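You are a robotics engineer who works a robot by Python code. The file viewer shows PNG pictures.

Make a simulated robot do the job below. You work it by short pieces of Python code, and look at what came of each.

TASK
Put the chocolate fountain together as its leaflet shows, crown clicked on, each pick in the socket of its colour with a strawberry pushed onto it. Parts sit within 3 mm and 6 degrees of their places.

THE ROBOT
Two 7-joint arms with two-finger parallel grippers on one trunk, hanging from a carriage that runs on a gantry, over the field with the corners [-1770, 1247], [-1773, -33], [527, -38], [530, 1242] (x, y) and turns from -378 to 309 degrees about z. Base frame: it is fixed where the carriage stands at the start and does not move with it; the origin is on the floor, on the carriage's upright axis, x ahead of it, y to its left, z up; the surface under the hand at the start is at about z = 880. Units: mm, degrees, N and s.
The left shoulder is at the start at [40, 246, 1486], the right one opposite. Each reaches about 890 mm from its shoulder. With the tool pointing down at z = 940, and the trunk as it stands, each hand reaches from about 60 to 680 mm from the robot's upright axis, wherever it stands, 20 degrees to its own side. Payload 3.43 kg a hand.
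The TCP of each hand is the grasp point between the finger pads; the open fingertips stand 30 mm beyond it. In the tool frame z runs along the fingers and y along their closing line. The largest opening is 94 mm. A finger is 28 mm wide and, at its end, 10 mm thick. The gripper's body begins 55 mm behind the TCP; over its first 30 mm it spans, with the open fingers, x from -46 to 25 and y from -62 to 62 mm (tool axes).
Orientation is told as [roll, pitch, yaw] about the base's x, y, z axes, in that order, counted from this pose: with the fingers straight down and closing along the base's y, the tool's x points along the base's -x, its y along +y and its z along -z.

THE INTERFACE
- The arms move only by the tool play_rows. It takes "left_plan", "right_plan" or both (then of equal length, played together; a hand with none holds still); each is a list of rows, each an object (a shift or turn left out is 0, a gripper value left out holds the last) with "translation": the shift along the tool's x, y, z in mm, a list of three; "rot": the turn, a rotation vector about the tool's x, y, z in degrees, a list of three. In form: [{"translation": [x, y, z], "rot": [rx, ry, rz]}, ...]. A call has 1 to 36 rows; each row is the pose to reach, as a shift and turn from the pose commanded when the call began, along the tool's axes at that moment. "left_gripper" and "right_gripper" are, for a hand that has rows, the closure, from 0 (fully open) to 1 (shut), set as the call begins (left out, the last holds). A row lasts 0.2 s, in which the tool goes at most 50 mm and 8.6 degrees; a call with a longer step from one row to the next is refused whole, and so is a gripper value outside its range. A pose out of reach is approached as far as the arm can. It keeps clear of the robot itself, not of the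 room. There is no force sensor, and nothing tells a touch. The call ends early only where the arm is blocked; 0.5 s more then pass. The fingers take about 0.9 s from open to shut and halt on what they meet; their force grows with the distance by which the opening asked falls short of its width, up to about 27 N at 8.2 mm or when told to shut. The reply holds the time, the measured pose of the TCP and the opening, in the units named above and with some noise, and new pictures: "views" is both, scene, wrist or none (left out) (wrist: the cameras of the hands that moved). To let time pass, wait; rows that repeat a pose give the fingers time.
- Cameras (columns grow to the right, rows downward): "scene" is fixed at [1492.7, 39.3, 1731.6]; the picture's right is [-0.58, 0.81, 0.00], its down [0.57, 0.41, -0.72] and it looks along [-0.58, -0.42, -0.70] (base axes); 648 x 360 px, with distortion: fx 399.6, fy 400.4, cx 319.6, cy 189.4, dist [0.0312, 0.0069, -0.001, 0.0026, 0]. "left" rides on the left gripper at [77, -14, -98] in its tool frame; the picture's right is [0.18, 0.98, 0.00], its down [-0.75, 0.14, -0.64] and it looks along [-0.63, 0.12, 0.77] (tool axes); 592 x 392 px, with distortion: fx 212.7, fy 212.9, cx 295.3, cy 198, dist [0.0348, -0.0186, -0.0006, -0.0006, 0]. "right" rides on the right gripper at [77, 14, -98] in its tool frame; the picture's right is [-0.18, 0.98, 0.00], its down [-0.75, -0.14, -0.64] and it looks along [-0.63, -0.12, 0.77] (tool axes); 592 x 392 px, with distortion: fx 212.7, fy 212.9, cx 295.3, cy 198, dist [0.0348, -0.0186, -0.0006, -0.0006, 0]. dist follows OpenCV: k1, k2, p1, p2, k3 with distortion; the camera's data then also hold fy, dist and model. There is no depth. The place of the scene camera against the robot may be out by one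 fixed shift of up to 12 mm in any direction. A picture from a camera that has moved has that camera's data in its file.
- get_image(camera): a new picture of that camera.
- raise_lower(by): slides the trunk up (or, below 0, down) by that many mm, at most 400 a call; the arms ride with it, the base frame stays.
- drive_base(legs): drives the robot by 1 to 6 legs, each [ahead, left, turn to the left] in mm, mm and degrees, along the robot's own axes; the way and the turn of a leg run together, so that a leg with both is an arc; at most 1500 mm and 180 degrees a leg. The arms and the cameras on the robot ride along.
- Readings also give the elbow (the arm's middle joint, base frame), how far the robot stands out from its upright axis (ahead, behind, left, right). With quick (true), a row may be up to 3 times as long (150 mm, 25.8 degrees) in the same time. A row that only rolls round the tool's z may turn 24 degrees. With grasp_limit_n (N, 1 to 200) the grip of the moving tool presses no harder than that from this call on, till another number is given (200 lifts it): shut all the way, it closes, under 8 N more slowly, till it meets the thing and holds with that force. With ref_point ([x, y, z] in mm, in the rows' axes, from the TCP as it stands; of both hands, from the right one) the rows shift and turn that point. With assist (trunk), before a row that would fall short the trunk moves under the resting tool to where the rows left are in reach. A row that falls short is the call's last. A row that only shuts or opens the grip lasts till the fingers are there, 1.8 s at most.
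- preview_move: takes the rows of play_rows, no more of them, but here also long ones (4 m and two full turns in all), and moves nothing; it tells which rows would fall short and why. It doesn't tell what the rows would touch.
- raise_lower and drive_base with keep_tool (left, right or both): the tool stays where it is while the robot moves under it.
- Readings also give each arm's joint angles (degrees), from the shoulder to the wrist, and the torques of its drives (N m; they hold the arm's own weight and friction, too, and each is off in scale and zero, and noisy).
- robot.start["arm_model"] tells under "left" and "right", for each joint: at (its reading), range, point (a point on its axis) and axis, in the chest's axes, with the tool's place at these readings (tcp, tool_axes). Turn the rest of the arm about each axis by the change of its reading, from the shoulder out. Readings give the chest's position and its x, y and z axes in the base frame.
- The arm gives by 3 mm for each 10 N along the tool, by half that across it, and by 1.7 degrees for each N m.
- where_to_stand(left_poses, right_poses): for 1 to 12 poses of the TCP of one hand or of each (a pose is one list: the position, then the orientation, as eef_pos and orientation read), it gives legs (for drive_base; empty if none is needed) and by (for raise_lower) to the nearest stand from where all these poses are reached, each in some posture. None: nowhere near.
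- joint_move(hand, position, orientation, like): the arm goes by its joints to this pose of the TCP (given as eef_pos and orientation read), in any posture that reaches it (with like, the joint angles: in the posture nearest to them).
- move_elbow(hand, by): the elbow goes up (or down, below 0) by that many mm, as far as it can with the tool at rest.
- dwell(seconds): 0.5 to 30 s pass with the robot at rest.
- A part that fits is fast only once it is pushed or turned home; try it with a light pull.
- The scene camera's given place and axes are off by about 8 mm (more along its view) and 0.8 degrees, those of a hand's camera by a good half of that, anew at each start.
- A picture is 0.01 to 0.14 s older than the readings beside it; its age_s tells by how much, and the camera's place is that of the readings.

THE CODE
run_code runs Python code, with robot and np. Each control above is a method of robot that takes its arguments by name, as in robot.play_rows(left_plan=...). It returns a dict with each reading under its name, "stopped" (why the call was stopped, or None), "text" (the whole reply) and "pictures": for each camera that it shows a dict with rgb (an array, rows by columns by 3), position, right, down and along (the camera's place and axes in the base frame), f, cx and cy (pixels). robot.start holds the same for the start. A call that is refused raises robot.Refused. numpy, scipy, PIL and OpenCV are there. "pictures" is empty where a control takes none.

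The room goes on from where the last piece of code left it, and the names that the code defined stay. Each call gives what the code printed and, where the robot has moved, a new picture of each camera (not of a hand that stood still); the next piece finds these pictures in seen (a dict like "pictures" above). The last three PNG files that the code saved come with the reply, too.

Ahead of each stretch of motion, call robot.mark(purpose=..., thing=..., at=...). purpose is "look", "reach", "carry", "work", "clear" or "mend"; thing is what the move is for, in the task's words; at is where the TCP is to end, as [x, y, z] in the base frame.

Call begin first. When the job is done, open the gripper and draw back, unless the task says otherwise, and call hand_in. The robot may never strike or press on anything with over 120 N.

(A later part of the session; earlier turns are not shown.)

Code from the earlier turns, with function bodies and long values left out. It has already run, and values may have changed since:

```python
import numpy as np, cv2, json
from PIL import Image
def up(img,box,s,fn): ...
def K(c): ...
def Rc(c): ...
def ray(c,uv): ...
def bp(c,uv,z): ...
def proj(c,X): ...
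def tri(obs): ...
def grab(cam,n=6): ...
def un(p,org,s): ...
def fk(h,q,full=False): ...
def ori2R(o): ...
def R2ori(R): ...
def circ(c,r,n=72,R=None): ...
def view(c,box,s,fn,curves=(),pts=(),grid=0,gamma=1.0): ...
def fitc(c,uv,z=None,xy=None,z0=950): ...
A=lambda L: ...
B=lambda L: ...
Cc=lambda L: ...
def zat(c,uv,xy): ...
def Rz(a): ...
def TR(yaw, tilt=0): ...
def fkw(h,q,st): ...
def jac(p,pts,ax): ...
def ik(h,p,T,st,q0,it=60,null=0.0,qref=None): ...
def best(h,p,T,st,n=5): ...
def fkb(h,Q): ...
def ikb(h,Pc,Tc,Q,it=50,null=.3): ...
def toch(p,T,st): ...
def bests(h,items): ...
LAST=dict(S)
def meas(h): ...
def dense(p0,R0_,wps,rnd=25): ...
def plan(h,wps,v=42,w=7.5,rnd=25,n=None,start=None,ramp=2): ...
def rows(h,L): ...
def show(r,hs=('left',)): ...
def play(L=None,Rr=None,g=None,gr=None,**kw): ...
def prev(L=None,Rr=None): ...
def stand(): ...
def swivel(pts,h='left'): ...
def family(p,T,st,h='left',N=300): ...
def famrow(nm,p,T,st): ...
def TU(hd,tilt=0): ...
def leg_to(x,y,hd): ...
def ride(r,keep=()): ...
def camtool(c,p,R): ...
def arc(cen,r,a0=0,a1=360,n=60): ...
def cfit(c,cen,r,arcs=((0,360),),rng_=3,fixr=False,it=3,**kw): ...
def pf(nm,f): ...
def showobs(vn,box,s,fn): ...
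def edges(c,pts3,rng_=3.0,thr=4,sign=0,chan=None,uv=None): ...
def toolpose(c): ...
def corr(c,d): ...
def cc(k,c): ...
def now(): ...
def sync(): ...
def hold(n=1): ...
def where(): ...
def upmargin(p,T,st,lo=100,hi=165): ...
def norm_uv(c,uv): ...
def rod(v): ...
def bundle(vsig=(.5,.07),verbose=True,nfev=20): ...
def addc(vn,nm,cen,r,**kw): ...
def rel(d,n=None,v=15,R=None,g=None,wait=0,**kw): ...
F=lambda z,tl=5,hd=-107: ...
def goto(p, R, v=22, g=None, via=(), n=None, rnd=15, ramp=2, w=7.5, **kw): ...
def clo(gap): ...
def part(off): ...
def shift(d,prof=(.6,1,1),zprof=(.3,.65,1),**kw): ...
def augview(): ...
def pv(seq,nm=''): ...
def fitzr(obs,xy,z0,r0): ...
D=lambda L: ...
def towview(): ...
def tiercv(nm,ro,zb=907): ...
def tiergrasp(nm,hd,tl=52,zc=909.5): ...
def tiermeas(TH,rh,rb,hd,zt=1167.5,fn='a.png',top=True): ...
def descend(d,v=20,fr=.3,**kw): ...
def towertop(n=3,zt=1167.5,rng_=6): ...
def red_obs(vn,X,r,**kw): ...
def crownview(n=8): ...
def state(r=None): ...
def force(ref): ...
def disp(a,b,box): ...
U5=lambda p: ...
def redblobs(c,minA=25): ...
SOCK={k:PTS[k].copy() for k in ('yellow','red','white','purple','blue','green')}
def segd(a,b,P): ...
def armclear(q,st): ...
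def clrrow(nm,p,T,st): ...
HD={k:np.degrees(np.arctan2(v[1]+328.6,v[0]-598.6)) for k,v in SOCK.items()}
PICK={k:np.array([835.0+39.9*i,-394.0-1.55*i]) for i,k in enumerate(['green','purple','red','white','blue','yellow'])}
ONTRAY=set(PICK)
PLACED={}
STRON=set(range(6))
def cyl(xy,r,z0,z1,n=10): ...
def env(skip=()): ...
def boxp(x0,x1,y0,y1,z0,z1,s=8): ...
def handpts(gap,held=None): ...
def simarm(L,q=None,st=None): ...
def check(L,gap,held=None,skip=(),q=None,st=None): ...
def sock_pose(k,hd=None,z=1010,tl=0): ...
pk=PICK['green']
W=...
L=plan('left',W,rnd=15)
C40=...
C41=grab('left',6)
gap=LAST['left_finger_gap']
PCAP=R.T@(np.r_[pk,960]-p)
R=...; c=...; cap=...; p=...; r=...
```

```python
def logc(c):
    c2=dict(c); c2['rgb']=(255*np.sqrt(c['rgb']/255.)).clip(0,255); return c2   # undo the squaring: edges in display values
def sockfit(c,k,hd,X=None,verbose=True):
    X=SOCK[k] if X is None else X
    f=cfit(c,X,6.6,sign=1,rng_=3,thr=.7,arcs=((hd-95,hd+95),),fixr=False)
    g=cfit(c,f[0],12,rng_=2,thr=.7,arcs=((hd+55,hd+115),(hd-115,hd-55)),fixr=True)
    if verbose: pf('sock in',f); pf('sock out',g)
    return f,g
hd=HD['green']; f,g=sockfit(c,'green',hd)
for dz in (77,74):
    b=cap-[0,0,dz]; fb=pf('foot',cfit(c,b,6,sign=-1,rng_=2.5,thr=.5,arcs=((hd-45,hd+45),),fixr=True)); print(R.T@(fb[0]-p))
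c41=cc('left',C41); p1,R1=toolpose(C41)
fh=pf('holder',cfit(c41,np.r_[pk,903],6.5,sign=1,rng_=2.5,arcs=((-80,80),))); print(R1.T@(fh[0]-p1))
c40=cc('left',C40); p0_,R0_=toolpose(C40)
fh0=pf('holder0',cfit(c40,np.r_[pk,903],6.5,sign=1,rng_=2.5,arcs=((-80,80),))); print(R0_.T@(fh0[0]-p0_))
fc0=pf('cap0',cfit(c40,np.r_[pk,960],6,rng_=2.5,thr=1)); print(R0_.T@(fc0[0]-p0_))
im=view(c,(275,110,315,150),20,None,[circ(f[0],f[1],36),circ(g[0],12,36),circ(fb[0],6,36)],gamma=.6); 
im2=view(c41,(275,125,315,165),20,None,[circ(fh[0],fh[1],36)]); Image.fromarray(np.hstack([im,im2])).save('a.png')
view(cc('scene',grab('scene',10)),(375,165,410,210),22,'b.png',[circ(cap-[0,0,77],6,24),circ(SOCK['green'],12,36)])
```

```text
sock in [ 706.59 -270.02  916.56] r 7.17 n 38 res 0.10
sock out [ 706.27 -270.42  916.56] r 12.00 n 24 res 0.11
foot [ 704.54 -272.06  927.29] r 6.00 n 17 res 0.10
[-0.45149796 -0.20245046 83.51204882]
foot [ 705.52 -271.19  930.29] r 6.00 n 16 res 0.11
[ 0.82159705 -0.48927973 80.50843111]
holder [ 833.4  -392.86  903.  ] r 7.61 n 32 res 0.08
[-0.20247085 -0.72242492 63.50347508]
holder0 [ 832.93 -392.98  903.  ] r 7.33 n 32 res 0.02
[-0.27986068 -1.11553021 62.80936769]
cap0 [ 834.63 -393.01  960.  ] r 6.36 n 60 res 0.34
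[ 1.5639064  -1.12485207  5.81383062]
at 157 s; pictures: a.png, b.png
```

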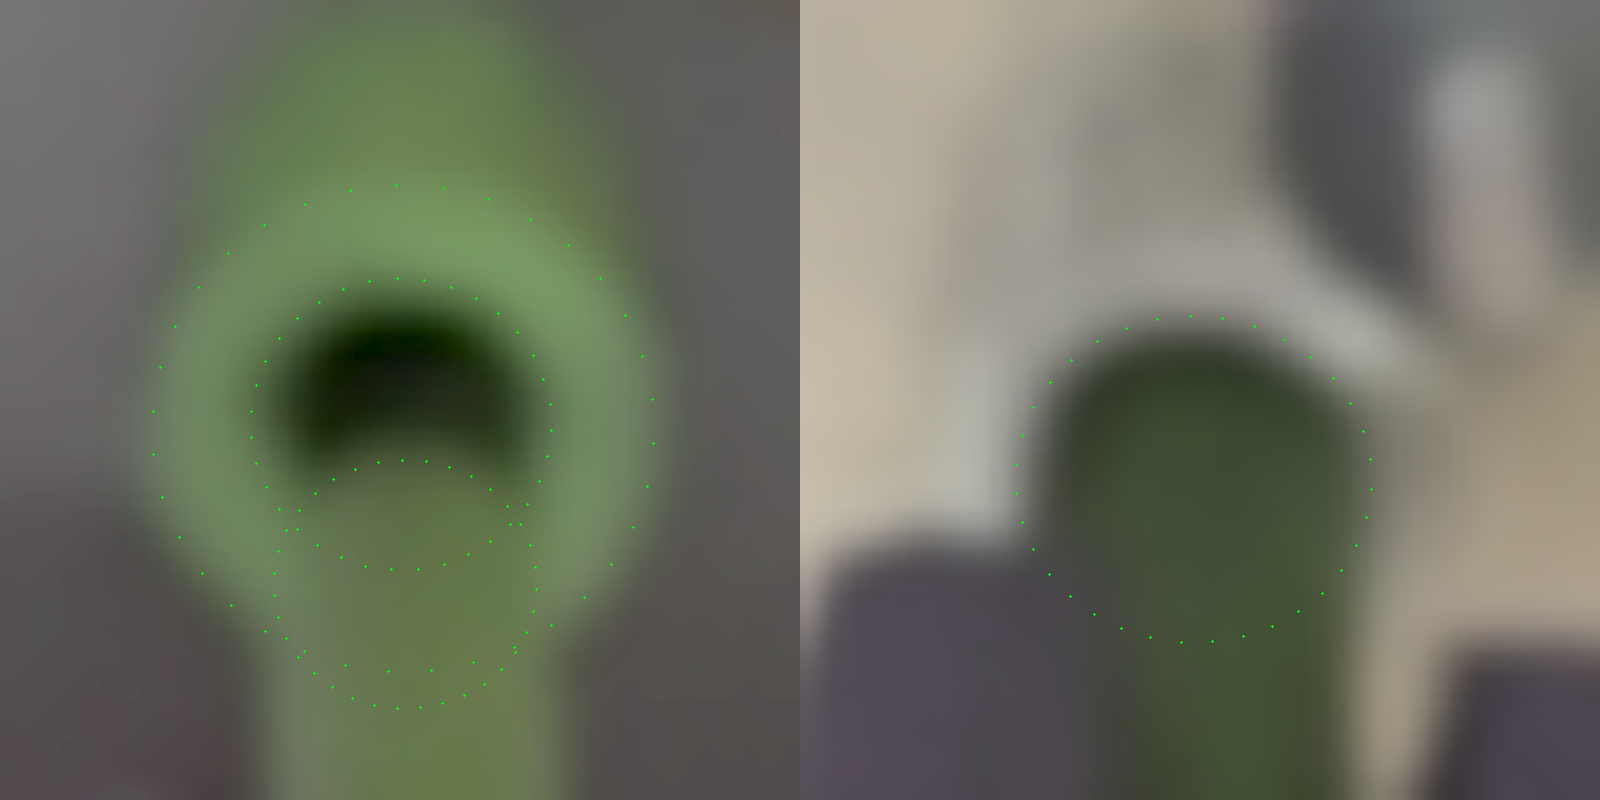

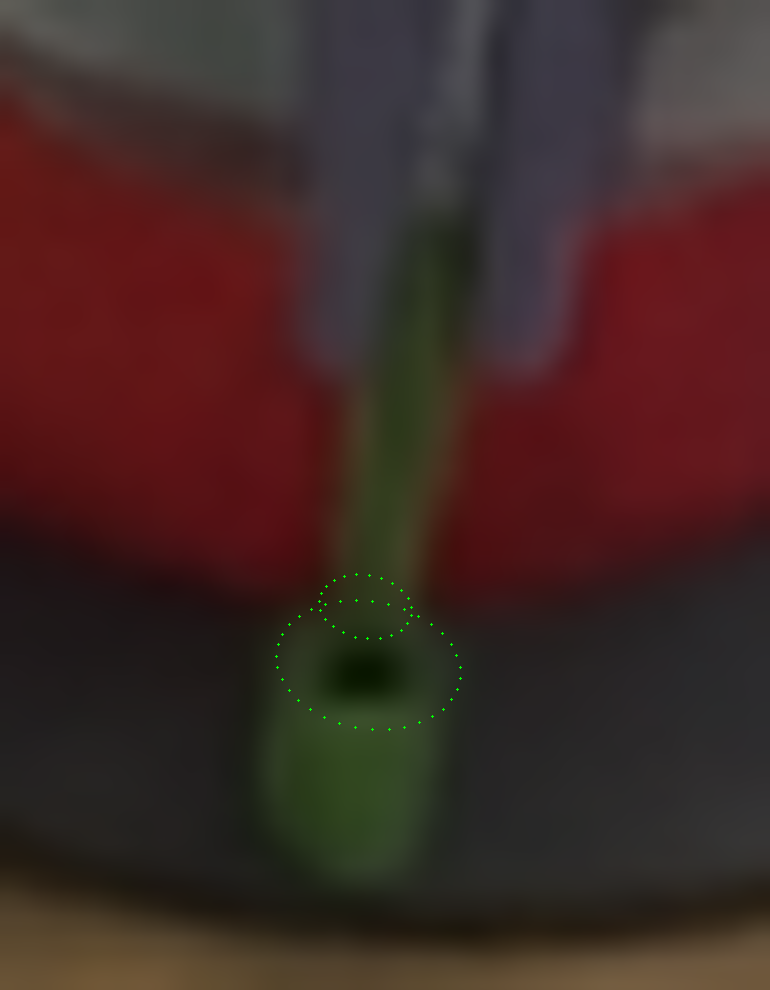

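```python
def insert_pick(e,z_foot,zs=916.6):
    ref=state()
    r=shift(np.r_[e,zs-5-z_foot],prof=(.8,1,1,1),zprof=(.2,.5,.78,1)); fz=force(ref)
    return ref,fz
ref,fz=insert_pick([.7,.9],927.3)
if fz<7:
    r=shift([0,0,-20],prof=(1,1,1),zprof=(.35,.72,1)); fz=force(ref)
    for k in range(3):
        if fz>5: break
        r=shift([0,0,-3.5],prof=(1,),zprof=(1,)); fz=force(ref)
c=cc('left',grab('left',6)); p,R=now(); print('cap',(p+R@PCAP).round(1)); view(c,(250,105,340,225),8,'a.png')
```

```text
t 158.0 stopped None stand [520.6, 78.8, -102.8] 1452.3
  left [705.6, -270.4, 994.6] [0.1, 0.0, -151.3] gap 10.8 q [75.6, 56.4, -114.9, 124.3, -62.4, -26.8, 105.0] elbow [963.1, -275.1, 1386.6] 
    tq [17.93, -0.55, 4.93, 4.1, 0.52, 0.03, 0.45] meas-cmd [-0.7 -0.7 -1.2]
   push up on tool -0.3 N; fk z moved -14.88; read z 994.6 cam z 996.15
t 159.0 stopped None stand [520.6, 78.8, -102.8] 1452.3
  left [705.8, -271.3, 975.9] [0.0, -0.1, -151.4] gap 10.8 q [73.1, 55.6, -115.4, 121.3, -59.3, -27.9, 102.0] elbow [965.0, -276.1, 1376.8] 
    tq [17.3, -0.04, 3.9, 4.39, 0.41, -0.03, 0.41] meas-cmd [-0.5 -1.6  0.1]
   push up on tool 2.5 N; fk z moved -34.90; read z 975.9 cam z 975.36
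t 159.5 stopped None stand [520.6, 78.8, -102.8] 1452.4
  left [705.9, -270.0, 973.5] [-0.1, -0.1, -151.4] gap 10.8 q [72.8, 55.5, -115.4, 121.0, -59.1, -27.8, 101.8] elbow [959.2, -274.4, 1377.8] 
    tq [17.81, 0.3, 3.65, 2.55, 0.48, -0.33, 0.41] meas-cmd [-0.4 -0.3  1.2]
   push up on tool 5.1 N; fk z moved -36.87; read z 973.5 cam z 974.22
cap [ 708.3 -270.2  967.7]
at 160 s; pictures: scene, left, a.png
```

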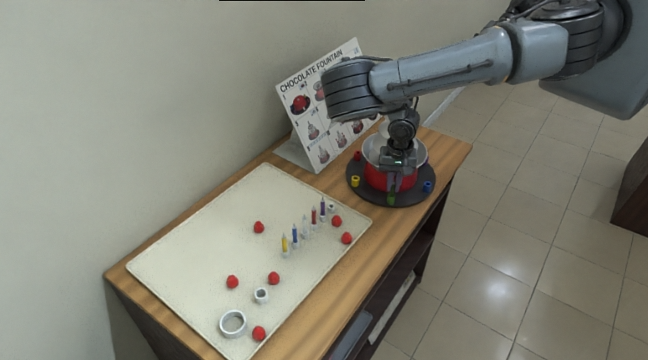

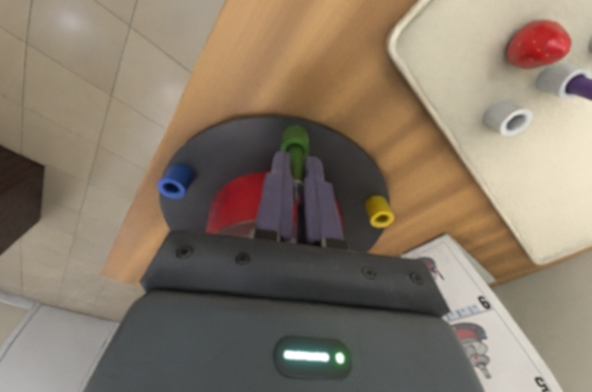

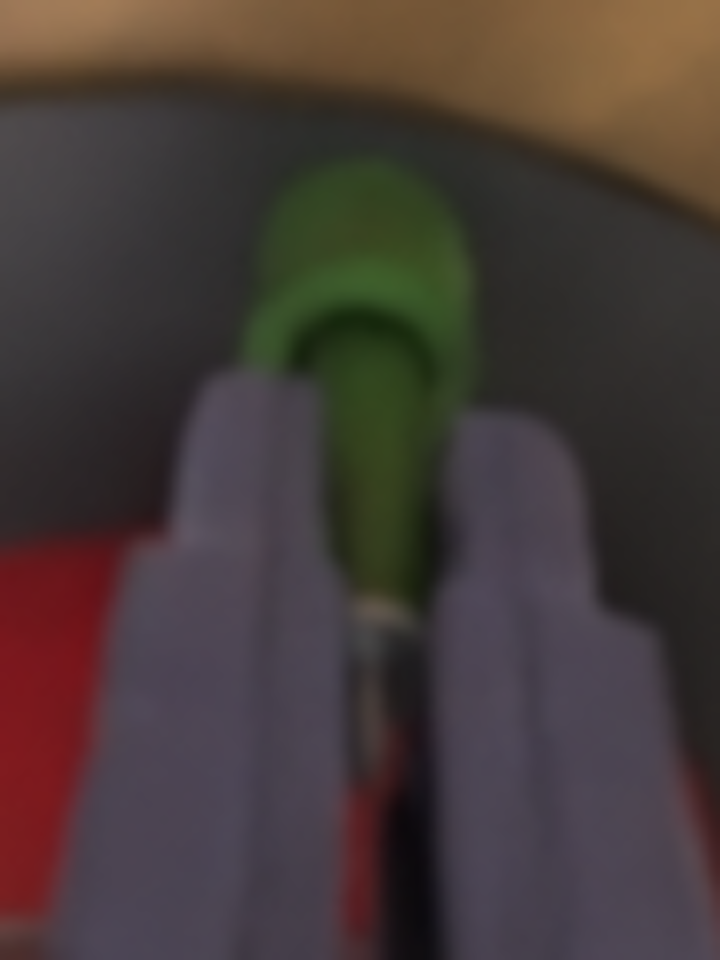

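```python
r=shift([0,0,-3.5],prof=(1,),zprof=(1,)); fz=force(ref)
```

```text
t 159.9 stopped None stand [520.6, 78.8, -102.8] 1452.6
  left [705.6, -270.2, 973.4] [-0.1, 0.2, -151.5] gap 10.8 q [72.8, 55.1, -115.3, 120.8, -59.4, -27.7, 102.1] elbow [957.0, -277.7, 1378.0] 
    tq [14.79, -1.07, 3.12, 1.27, 1.34, -0.59, 0.48] meas-cmd [-0.7 -0.5  4.6]
   push up on tool 12.3 N; fk z moved -36.82; read z 973.4 cam z 972.88
at 160 s; pictures: scene
```

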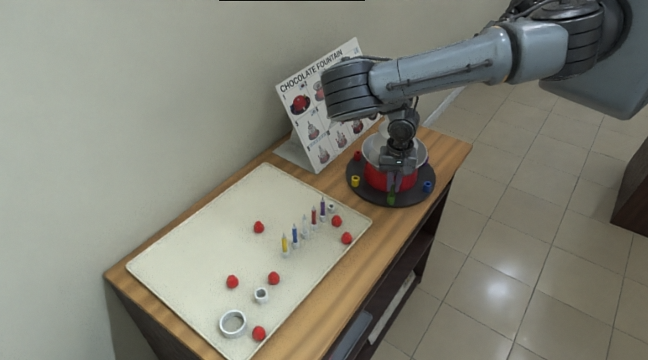

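```python
CAPS={}
def capview(k,fn='b.png'):
    C=grab('left',8); CAPS[k]=C; c=cc('left',C)
    cv=[circ(np.r_[SOCK[k][:2],967],6,24),circ(SOCK[k],12,36)]
    view(c,(250,115,340,225),7,fn,cv)
def release_pick(k,up=3.5):
    robot.mark(purpose='clear',thing=k+' pick',at=np.r_[SOCK[k][:2],1025].round().tolist())
    r=rel([0,0,up],n=1,g=clo(32),wait=2); capview(k); PLACED[k]=1
def safe_goto(p,R,via,gap,held=None,skip=(),minc=6,mina=12,**kw):
    L=plan('left',list(via)+[(p,R)],v=kw.get('v',40),rnd=kw.get('rnd',25),w=kw.get('w',7.5))
    mc,ac,Q=check(L,gap,held,skip)
    if mc<minc or ac<mina: print('NOT PLAYED: clearance'); return None
    kw.setdefault('v',40); kw.setdefault('rnd',25)
    return goto(p,R,via=via,**kw)
def reach_pick(k,hd,via,skip=()):
    pk=PICK[k]; robot.mark(purpose='reach',thing=k+' pick',at=[round(pk[0]),round(pk[1]),966])
    r=safe_goto((pk[0],pk[1],966),TU(hd),list(via)+[((pk[0],pk[1],1024),TU(hd))],32,skip=('pick '+k,)+tuple(skip))
    if r is None: return None
    C=grab('left',8); c=cc('left',C); p,R=toolpose(C)
    f=pf('cap',cfit(c,np.r_[pk,960],6,rng_=3,thr=1,fixr=True)); d=R.T@(f[0]-p); print('cap in tool',d.round(2))
    view(c,(250,115,340,225),7,'a.png',[circ(f[0],6,24)]); return d
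ONTRAY.discard('green'); release_pick('green')
p0,Q=now()
d=reach_pick('yellow',-2,[(p0+[6,3,58],Q)],skip=('set green',))
```

```text
t 160.6 stopped None stand [520.6, 78.8, -102.9] 1452.1
  left [705.3, -271.0, 970.9] [0.0, -0.2, -150.9] gap 31.9 q [72.5, 55.6, -115.3, 120.8, -58.6, -28.0, 101.8] elbow [960.2, -271.3, 1373.8] 
    tq [17.38, 0.13, 4.87, 5.38, 0.47, -0.13, 0.37] meas-cmd [-1.  -1.3 -1.4]
  clear {'fountain': 13, 'pick blue': 20, 'pick red': 25, 'pick purple': 34, 'pick white': 21, 'straw3': 60} arm 36 q end [  78.   77. -119.   79.  -49.    5.   15.] swivel 133
t 163.8 stopped None stand [520.6, 78.8, -102.8] 1449.3
  left [1031.7, -399.1, 966.7] [-0.2, -0.1, 177.7] gap 31.9 q [78.1, 78.6, -118.9, 80.4, -49.7, 4.0, 14.8] elbow [1050.9, -181.6, 1415.0] 
    tq [15.25, 1.06, 4.71, 0.3, 0.42, -0.11, 0.45] meas-cmd [-2.3  0.4 -0.1]
  tool [1031.63 -399.88  966.71] [  0.08  -0.21 177.73] err [-2.87  1.87  0.71] ang [-0.08  0.22 -0.27]
cap [1034.25 -401.77  960.  ] r 6.00 n 65 res 0.26
cap in tool [2.72 1.77 6.7 ]
at 164 s; pictures: scene, left, b.png, a.png
```

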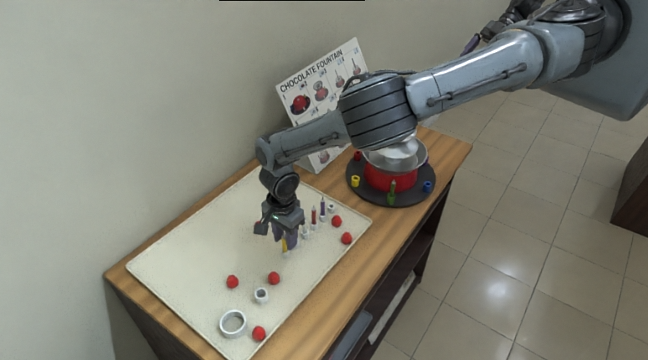

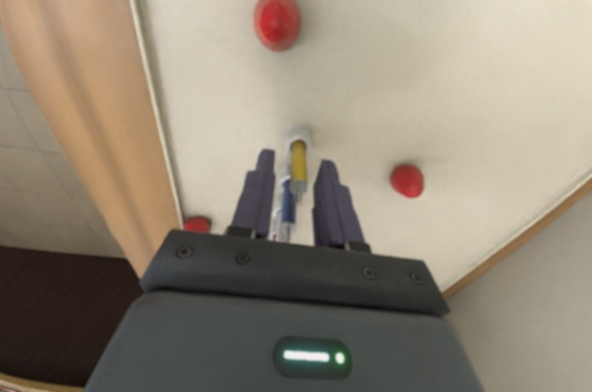

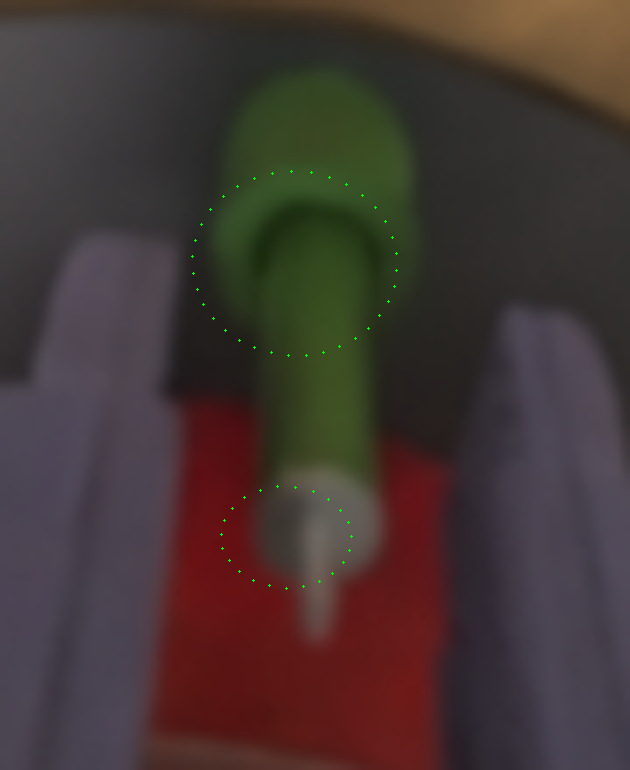

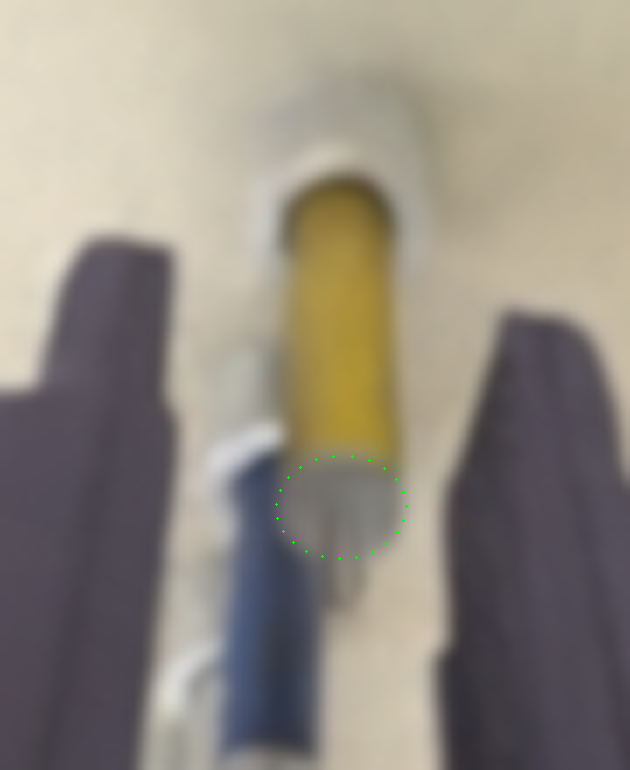

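```python
import inspect
print(d, ONTRAY, PLACED, STRON)
where()
```

```text
[2.72023648 1.77222358 6.69946747] {'blue', 'red', 'purple', 'yellow', 'white'} {'green': 1} {0, 1, 2, 3, 4, 5}
  tool [1031.63 -399.88  966.71] [  0.08  -0.21 177.73] vs cmd [-2.38 -0.36 -0.1 ]
at 164 s; pictures: none, as the robot has not moved
```

```python
p,R=now(); dd=R@np.array([1.2,1.5,0])
r=rel(dd,n=1,g=1.0,wait=4); where()
C=grab('left',8); c=cc('left',C); p,R=toolpose(C)
f=pf('cap',cfit(c,np.r_[PICK['yellow'],960],6,rng_=3,thr=1,fixr=True)); d=R.T@(f[0]-p); print('cap in tool',d.round(2))
view(c,(250,115,340,225),7,'a.png',[circ(f[0],6,24)])
print(LAST['text'][:600])
```

```text
t 164.9 stopped None stand [520.6, 78.8, -102.8] 1449.3
  left [1034.2, -400.8, 965.6] [-0.1, -0.1, 177.7] gap 10.6 q [78.0, 78.4, -118.8, 79.8, -49.5, 4.3, 14.5] elbow [1048.6, -179.1, 1417.2] 
    tq [14.22, 1.49, 4.78, -0.46, 0.1, -0.08, 0.47] meas-cmd [-0.9  0.3 -1.2]
  tool [1034.2  -401.59  967.38] [  0.08  -0.12 177.81] vs cmd [-0.95 -0.53  0.58]
cap [1034.18 -402.63  960.  ] r 6.00 n 35 res 0.28
cap in tool [0.04 1.03 7.39]
time_s: 164.9
left_eef_pos: [1034.2, -400.8, 965.6]
left_orientation: [-0.1, -0.1, 177.7]
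left_finger_gap: 10.6
left_joint angles: [78.0, 78.4, -118.8, 79.8, -49.5, 4.3, 14.5]
left_joint torques: [14.22, 1.49, 4.78, -0.46, 0.1, -0.08, 0.47]
left_elbow: [1048.6, -179.1, 1417.2]
right_eef_pos: [243.3, -243.0, 1161.5]
right_orientation: [-0.4, -49.9, -18.0]
right_finger_gap: 93.9
right_joint angles: [-52.5, 116.4, 18.2, 125.9, -8.4, 21.1, 59.9]
right_joint torques: [13.76, 6.36, 8.12, 0.91, 1.57, 0.45, -0.04]
right_elbow: [-50.4, 24.1, 1524.2]
left joints allow a turn about the tool's z of: [190.
at 165 s; pictures: scene, left, a.png
```

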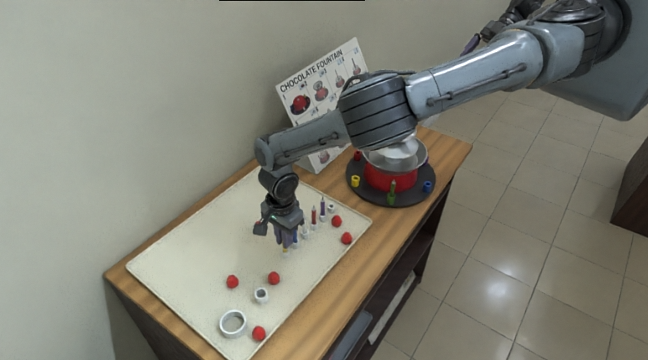

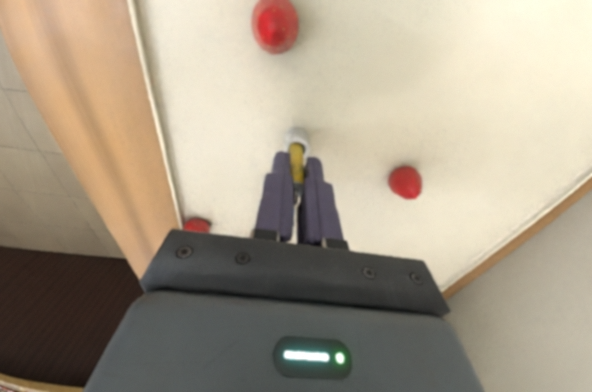

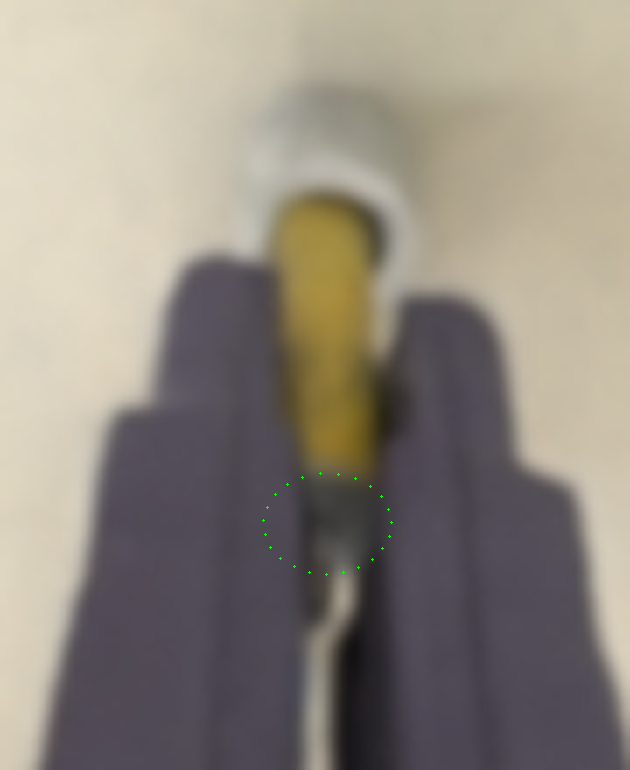

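```python
ONTRAY.discard('yellow')
k='yellow'; hd=HD[k]; p,R=now()
via=[((p[0],p[1],1005),TU(-2)),((p[0]-10,p[1]-25,1066),TU(-5)),((850,-430,1066),TU(-22)),((SOCK[k][0]+15,SOCK[k][1]-9,1035),TU(hd))]
L=plan('left',via+[sock_pose(k,z=1012)],v=40,rnd=25,w=7.5)
check(L,11,held=(6,83.5))
print(len(L))
```

```text
  clear {'fountain': 11, 'pick blue': 20, 'pick red': 29, 'pick purple': 30, 'pick white': 27} arm 41 q end [  82.   51. -112.  105.  -64.  -12.   34.] swivel 115
13
at 165 s; pictures: none, as the robot has not moved
```

```python
robot.mark(purpose='carry',thing='yellow pick',at=[704,-393,974])
r=safe_goto(*sock_pose(k,z=1012),via,11,held=(6,83.5))
def foot_meas(k,hd,zt=83.5,fn='a.png'):
    C=grab('left',8); c=cc('left',C); p,R=toolpose(C)
    f,g=sockfit(c,k,hd)
    ft=p+R@np.array([0,0,zt])
    h=pf('foot',cfit(c,ft,6,sign=-1,rng_=2.5,thr=.5,arcs=((hd-45,hd+45),),fixr=True))
    print('foot in tool',(R.T@(h[0]-p)).round(2),'model foot',ft.round(2))
    view(c,(265,105,330,185),10,fn,[circ(f[0],f[1],24),circ(g[0],12,36),circ(h[0],6,24)])
    view(c,(265,105,330,185),10,'b.png')
    return c,f,g,h,ft
if r: c,f,g,h,ft=foot_meas(k,hd)
```

```text
clear {'fountain': 11, 'pick blue': 20, 'pick red': 29, 'pick purple': 30, 'pick white': 27} arm 41 q end [  82.   51. -112.  105.  -64.  -12.   34.] swivel 115
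t 167.9 stopped None stand [520.6, 78.8, -102.8] 1449.9
  left [701.7, -393.4, 1010.7] [0.1, 0.0, 148.8] gap 10.6 q [82.1, 51.5, -112.1, 105.5, -63.7, -12.0, 34.3] elbow [940.8, -299.5, 1406.6] 
    tq [22.32, -0.58, 5.89, 2.79, 0.44, -0.12, 0.52] meas-cmd [-3.3 -1.1 -0.7]
  tool [ 702.43 -394.1  1012.83] [  0.24  -0.12 148.83] err [-1.63 -1.29  0.83] ang [-0.14  0.23  0.17]
sock in [ 704.08 -393.76  916.56] r 6.86 n 38 res 0.10
sock out [ 703.68 -394.05  916.56] r 12.00 n 23 res 0.17
foot [ 700.99 -393.86  929.33] r 6.00 n 14 res 0.04
foot in tool [-1.17  0.19 83.5 ] model foot [ 702.09 -394.3   929.33]
at 168 s; pictures: scene, left, a.png, b.png
```

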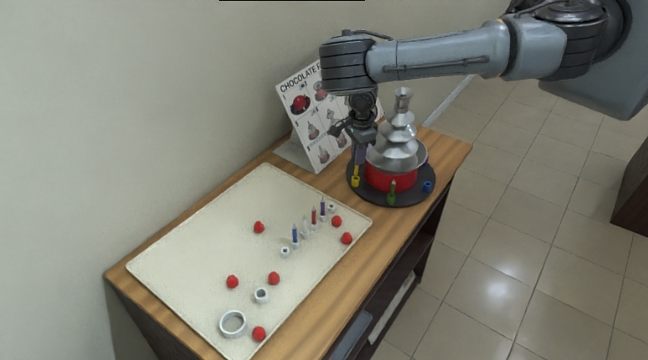

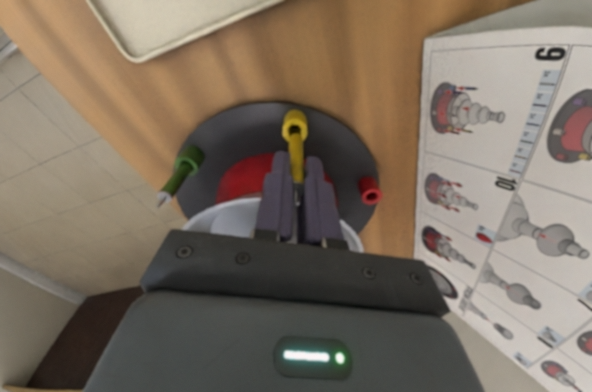

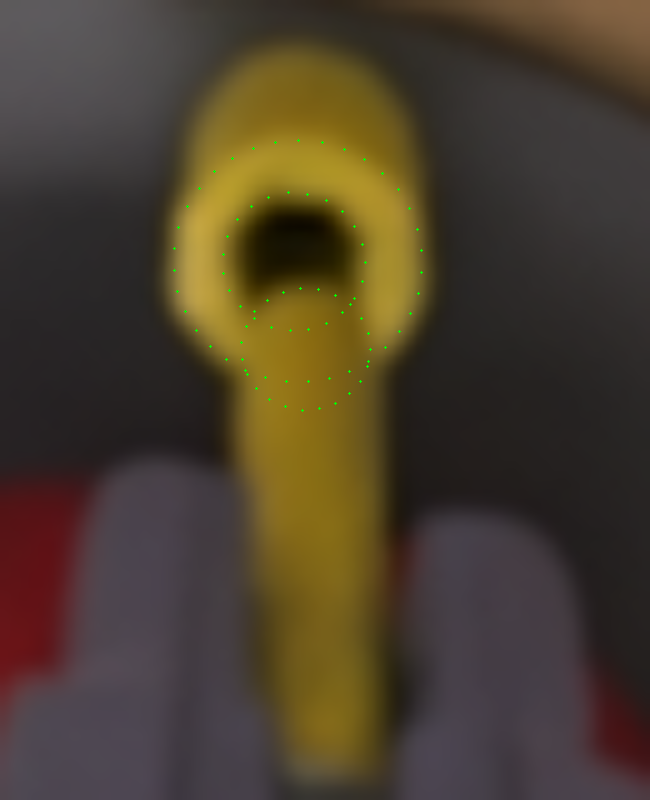

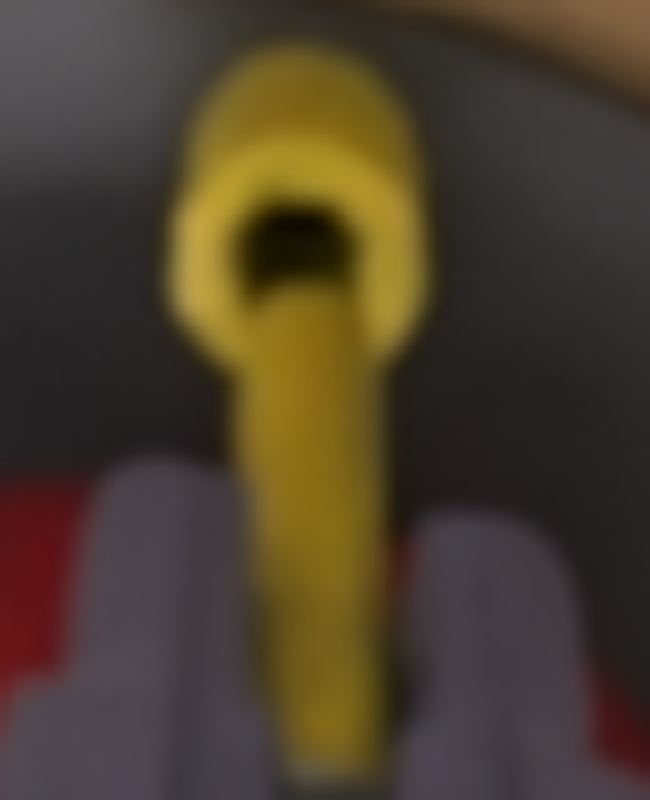

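```python
e=((f[0]+g[0])/2-ft)[:2]; print(e)
ref,fz=insert_pick(e*0.95,ft[2])
C=grab('left',8); c=cc('left',C); view(c,(265,105,330,185),10,'a.png')
```

```text
[1.78296939 0.40055302]
t 169.3 stopped None stand [520.6, 78.8, -102.9] 1449.9
  left [704.2, -393.0, 996.4] [0.0, 0.0, 148.8] gap 10.6 q [80.1, 51.0, -112.5, 103.5, -61.7, -12.7, 32.5] elbow [935.7, -296.5, 1397.5] 
    tq [23.57, -0.53, 5.1, 1.47, -0.66, -0.4, 0.5] meas-cmd [-2.5 -1.1  2.7]
   push up on tool 0.4 N; fk z moved -16.96; read z 996.4 cam z 994.47
at 169 s; pictures: scene, left, a.png
```

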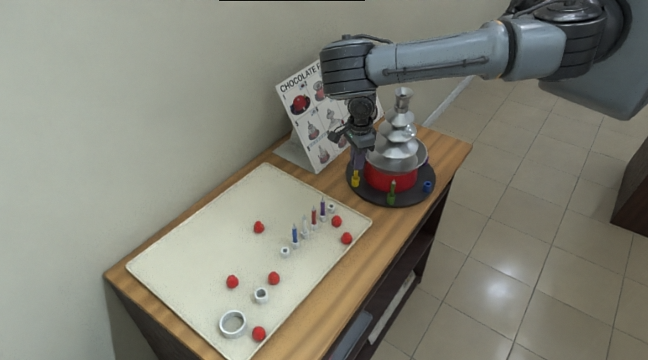

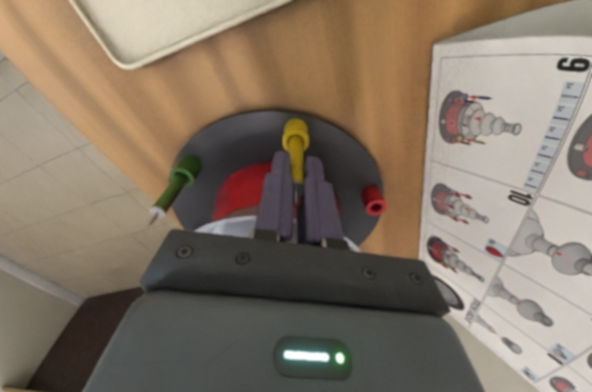

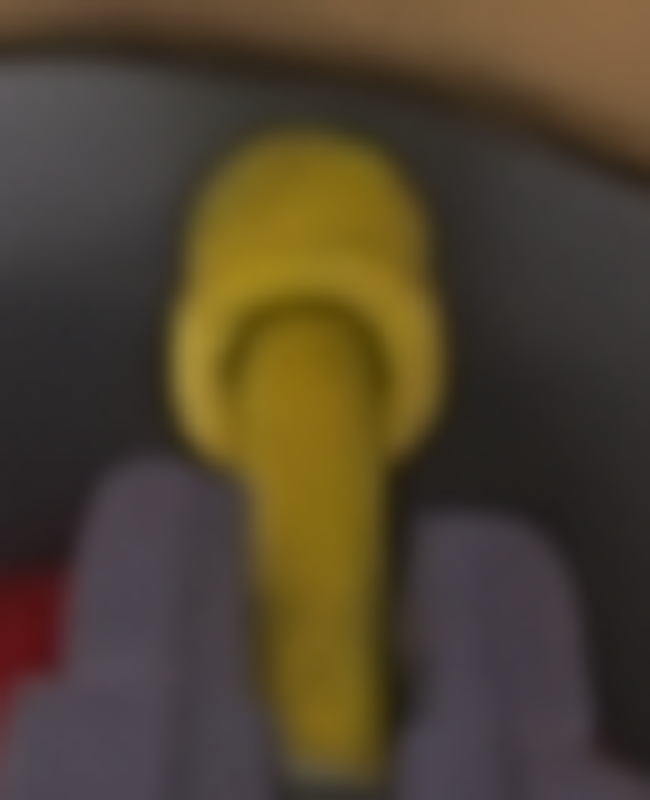

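```python
robot.mark(purpose='work',thing='yellow pick',at=[704,-393,973])
ref=state()
r=shift([0,0,-25],prof=(1,1,1,1),zprof=(.35,.7,.9,1)); fz=force(ref)
C=grab('left',8); c=cc('left',C); view(c,(265,105,330,205),8,'a.png')
```

```text
t 170.2 stopped None stand [520.6, 78.9, -102.8] 1450.2
  left [706.0, -395.0, 972.5] [-0.2, -0.2, 148.8] gap 10.6 q [77.5, 49.5, -112.9, 100.4, -59.4, -13.3, 30.9] elbow [930.1, -300.7, 1384.3] 
    tq [16.84, -0.9, 3.49, 0.41, 0.28, -0.73, 0.45] meas-cmd [-0.7 -3.1  3.8]
   push up on tool 12.3 N; fk z moved -22.00; read z 972.5 cam z 973.45
at 170 s; pictures: scene, left, a.png
```

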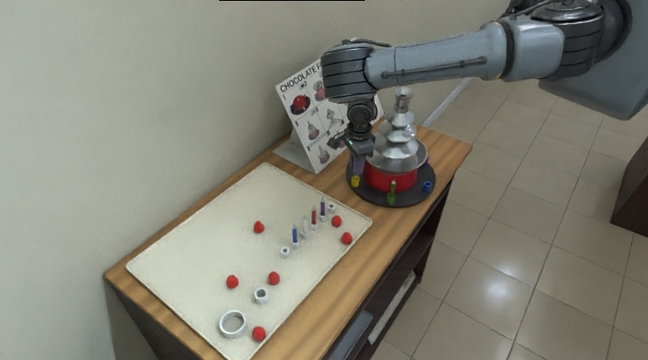

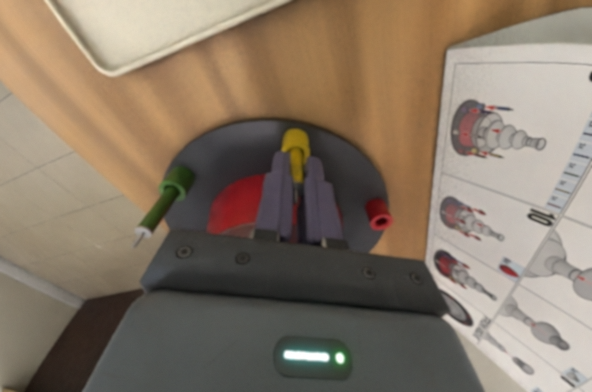

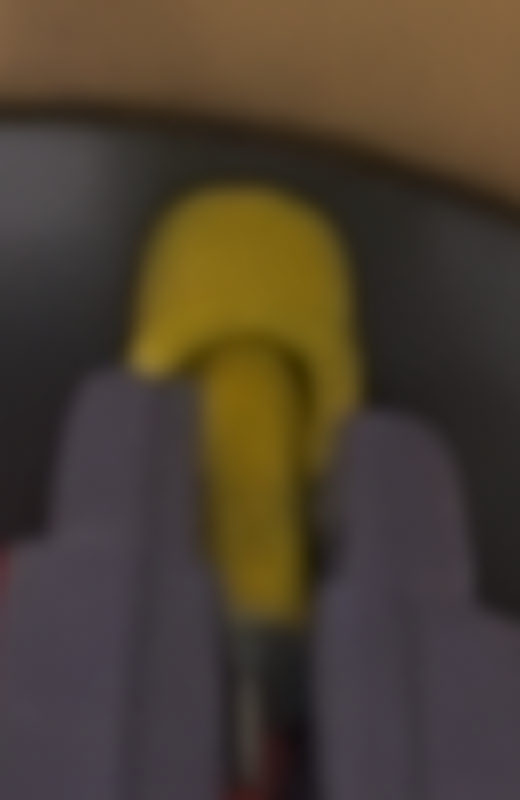

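```python
release_pick('yellow')
p,R=now()
d=reach_pick('red',-25,[((p[0],p[1],1024),TU(HD['yellow']))],skip=('set yellow',))
```

```text
t 171.0 stopped None stand [520.6, 78.8, -102.8] 1449.7
  left [706.1, -392.2, 970.7] [-0.3, -0.1, 148.8] gap 32.2 q [77.3, 49.5, -113.0, 100.2, -59.3, -13.4, 30.7] elbow [930.4, -299.1, 1386.4] 
    tq [22.56, -1.14, 5.35, 2.37, 0.52, -0.09, 0.46] meas-cmd [-0.6 -0.3 -1.5]
  clear {'fountain': 14, 'pick blue': 54, 'pick purple': 15, 'pick white': 17, 'straw0': 45} arm 37 q end [  79.   72. -117.   93.  -52.   -6.    8.] swivel 126
t 173.4 stopped None stand [520.6, 78.8, -102.8] 1447.9
  left [911.3, -395.2, 968.4] [0.3, 0.3, 154.6] gap 32.2 q [81.1, 73.2, -120.1, 95.3, -51.3, -6.1, 8.6] elbow [1032.6, -203.1, 1412.2] 
    tq [16.07, 0.31, 5.78, 2.08, 0.34, -0.09, 0.46] meas-cmd [-3.   0.3  0.7]
  tool [ 911.47 -395.58  967.23] [  0.43   0.13 154.75] err [-3.33  1.52  1.23] ang [-0.44  0.06 -0.25]
cap [ 915.14 -396.43  960.  ] r 6.00 n 64 res 0.30
cap in tool [ 3.67 -0.86  7.23]
at 173 s; pictures: scene, left, b.png, a.png
```

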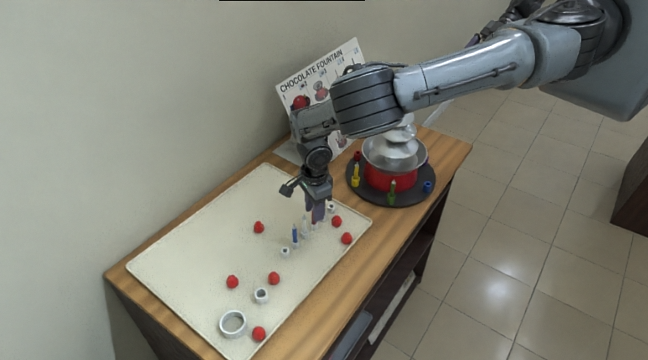

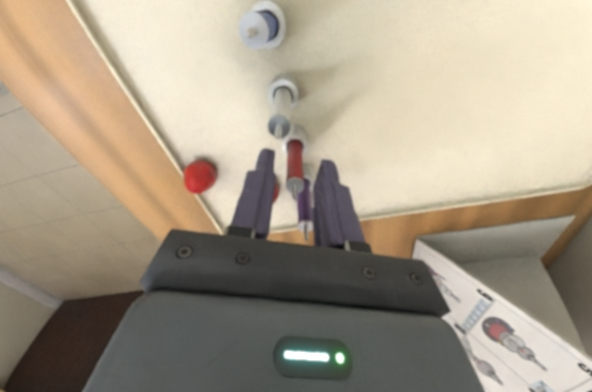

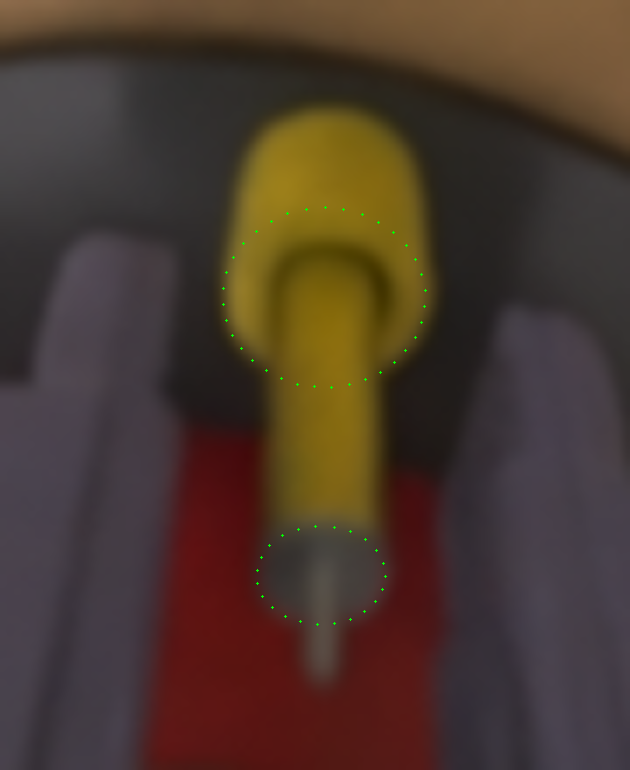

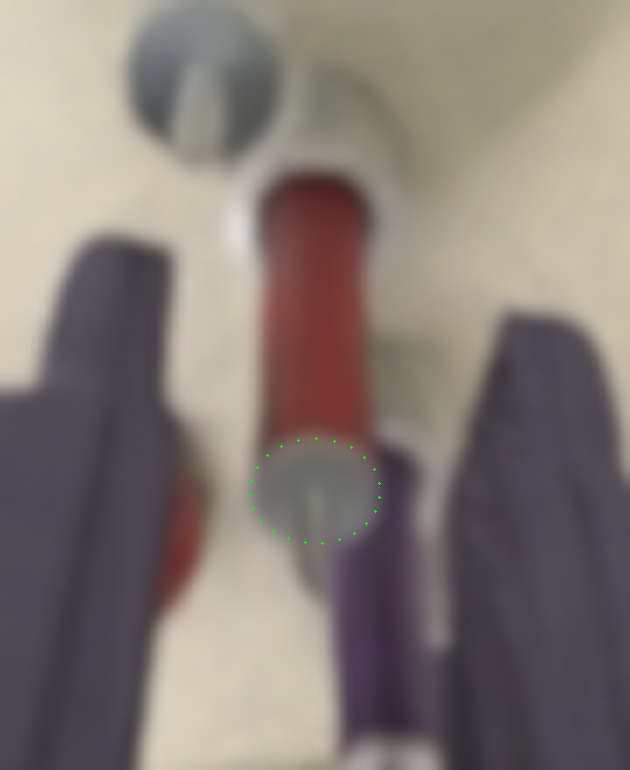

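```python
def close_on(d,kx=.7,ky=.8):
    p,R=now(); dd=R@np.array([kx*d[0],ky*d[1],0]); dd[2]=0
    r=rel(dd,n=1,g=1.0,wait=4); return where()
p,R=close_on(d)
ZG=p[2]
ONTRAY.discard('red')
k='red'; hd=HD[k]
via=[((p[0],p[1],1005),TU(-25)),((p[0]-8,p[1]-28,1066),TU(-32)),((740,-455,1072),TU(-72)),((660,-465,1062),TU(-88)),((SOCK[k][0]+6,SOCK[k][1]-5,1035),TU(hd))]
L=plan('left',via+[sock_pose(k,z=1012)],v=40,rnd=25,w=7.5)
check(L,11,held=(6,83.5))
print(len(L))
```

```text
t 174.4 stopped None stand [520.6, 78.8, -102.8] 1447.9
  left [915.1, -394.8, 967.2] [0.3, 0.3, 154.6] gap 10.8 q [81.0, 73.6, -120.1, 95.0, -51.2, -5.9, 8.1] elbow [1029.8, -205.6, 1415.9] 
    tq [17.18, -0.5, 5.6, 1.71, 0.31, -0.07, 0.37] meas-cmd [-1.9  1.2 -0.5]
  tool [ 915.94 -395.31  968.49] [  0.44   0.17 154.67] vs cmd [-1.01  0.65  0.74]
  clear {'fountain': 12, 'leaflet': 57, 'pick blue': 53, 'pick purple': 18, 'pick white': 16, 'straw0': 44} arm 41 q end [  86.   30. -115.   87.  -63.   -2.  -22.] swivel 120
15
at 174 s; pictures: scene, left
```

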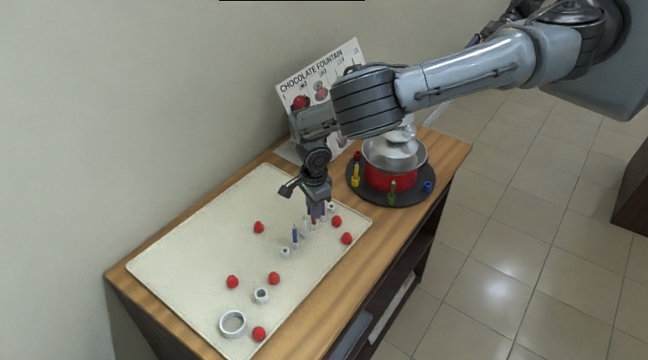

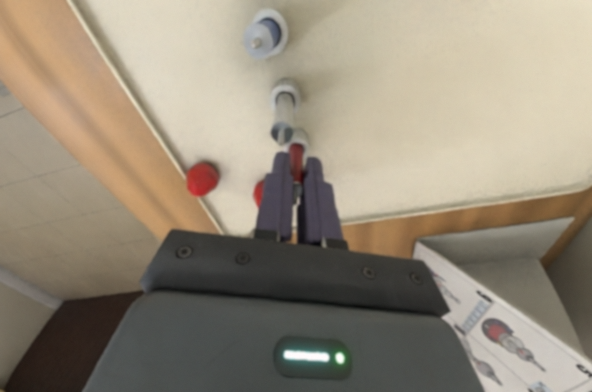

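```python
robot.mark(purpose='carry',thing='red pick',at=[594,-452,974])
r=safe_goto(*sock_pose(k,z=1012),via,11,held=(6,84.5))
if r: c,f,g,h,ft=foot_meas(k,hd,84.5)
```

```text
clear {'fountain': 12, 'leaflet': 57, 'pick blue': 53, 'pick purple': 18, 'pick white': 16, 'set yellow': 58, 'straw0': 44} arm 41 q end [  86.   30. -115.   87.  -63.   -2.  -22.] swivel 120
t 177.8 stopped None stand [520.6, 78.8, -102.8] 1451.5
  left [595.4, -452.8, 1009.3] [0.0, -0.5, 88.3] gap 10.8 q [83.6, 30.3, -113.1, 85.7, -63.6, -3.2, -22.7] elbow [824.7, -345.4, 1402.3] 
    tq [28.69, -1.49, 6.24, 1.56, 0.48, -0.12, 0.44] meas-cmd [-0.2 -0.3 -2. ]
  tool [ 595.48 -453.53 1008.95] [-0.06 -0.42 88.39] err [ 0.93 -1.72 -3.05] ang [ 0.41 -0.07  0.27]
sock in [ 597.16 -452.89  916.55] r 7.44 n 37 res 0.09
sock out [ 597.21 -453.55  916.55] r 12.00 n 24 res 0.28
foot [ 595.09 -450.69  924.45] r 6.00 n 14 res 0.09
foot in tool [-2.22  0.55 84.52] model foot [ 595.58 -452.92  924.45]
at 178 s; pictures: scene, left, a.png, b.png
```

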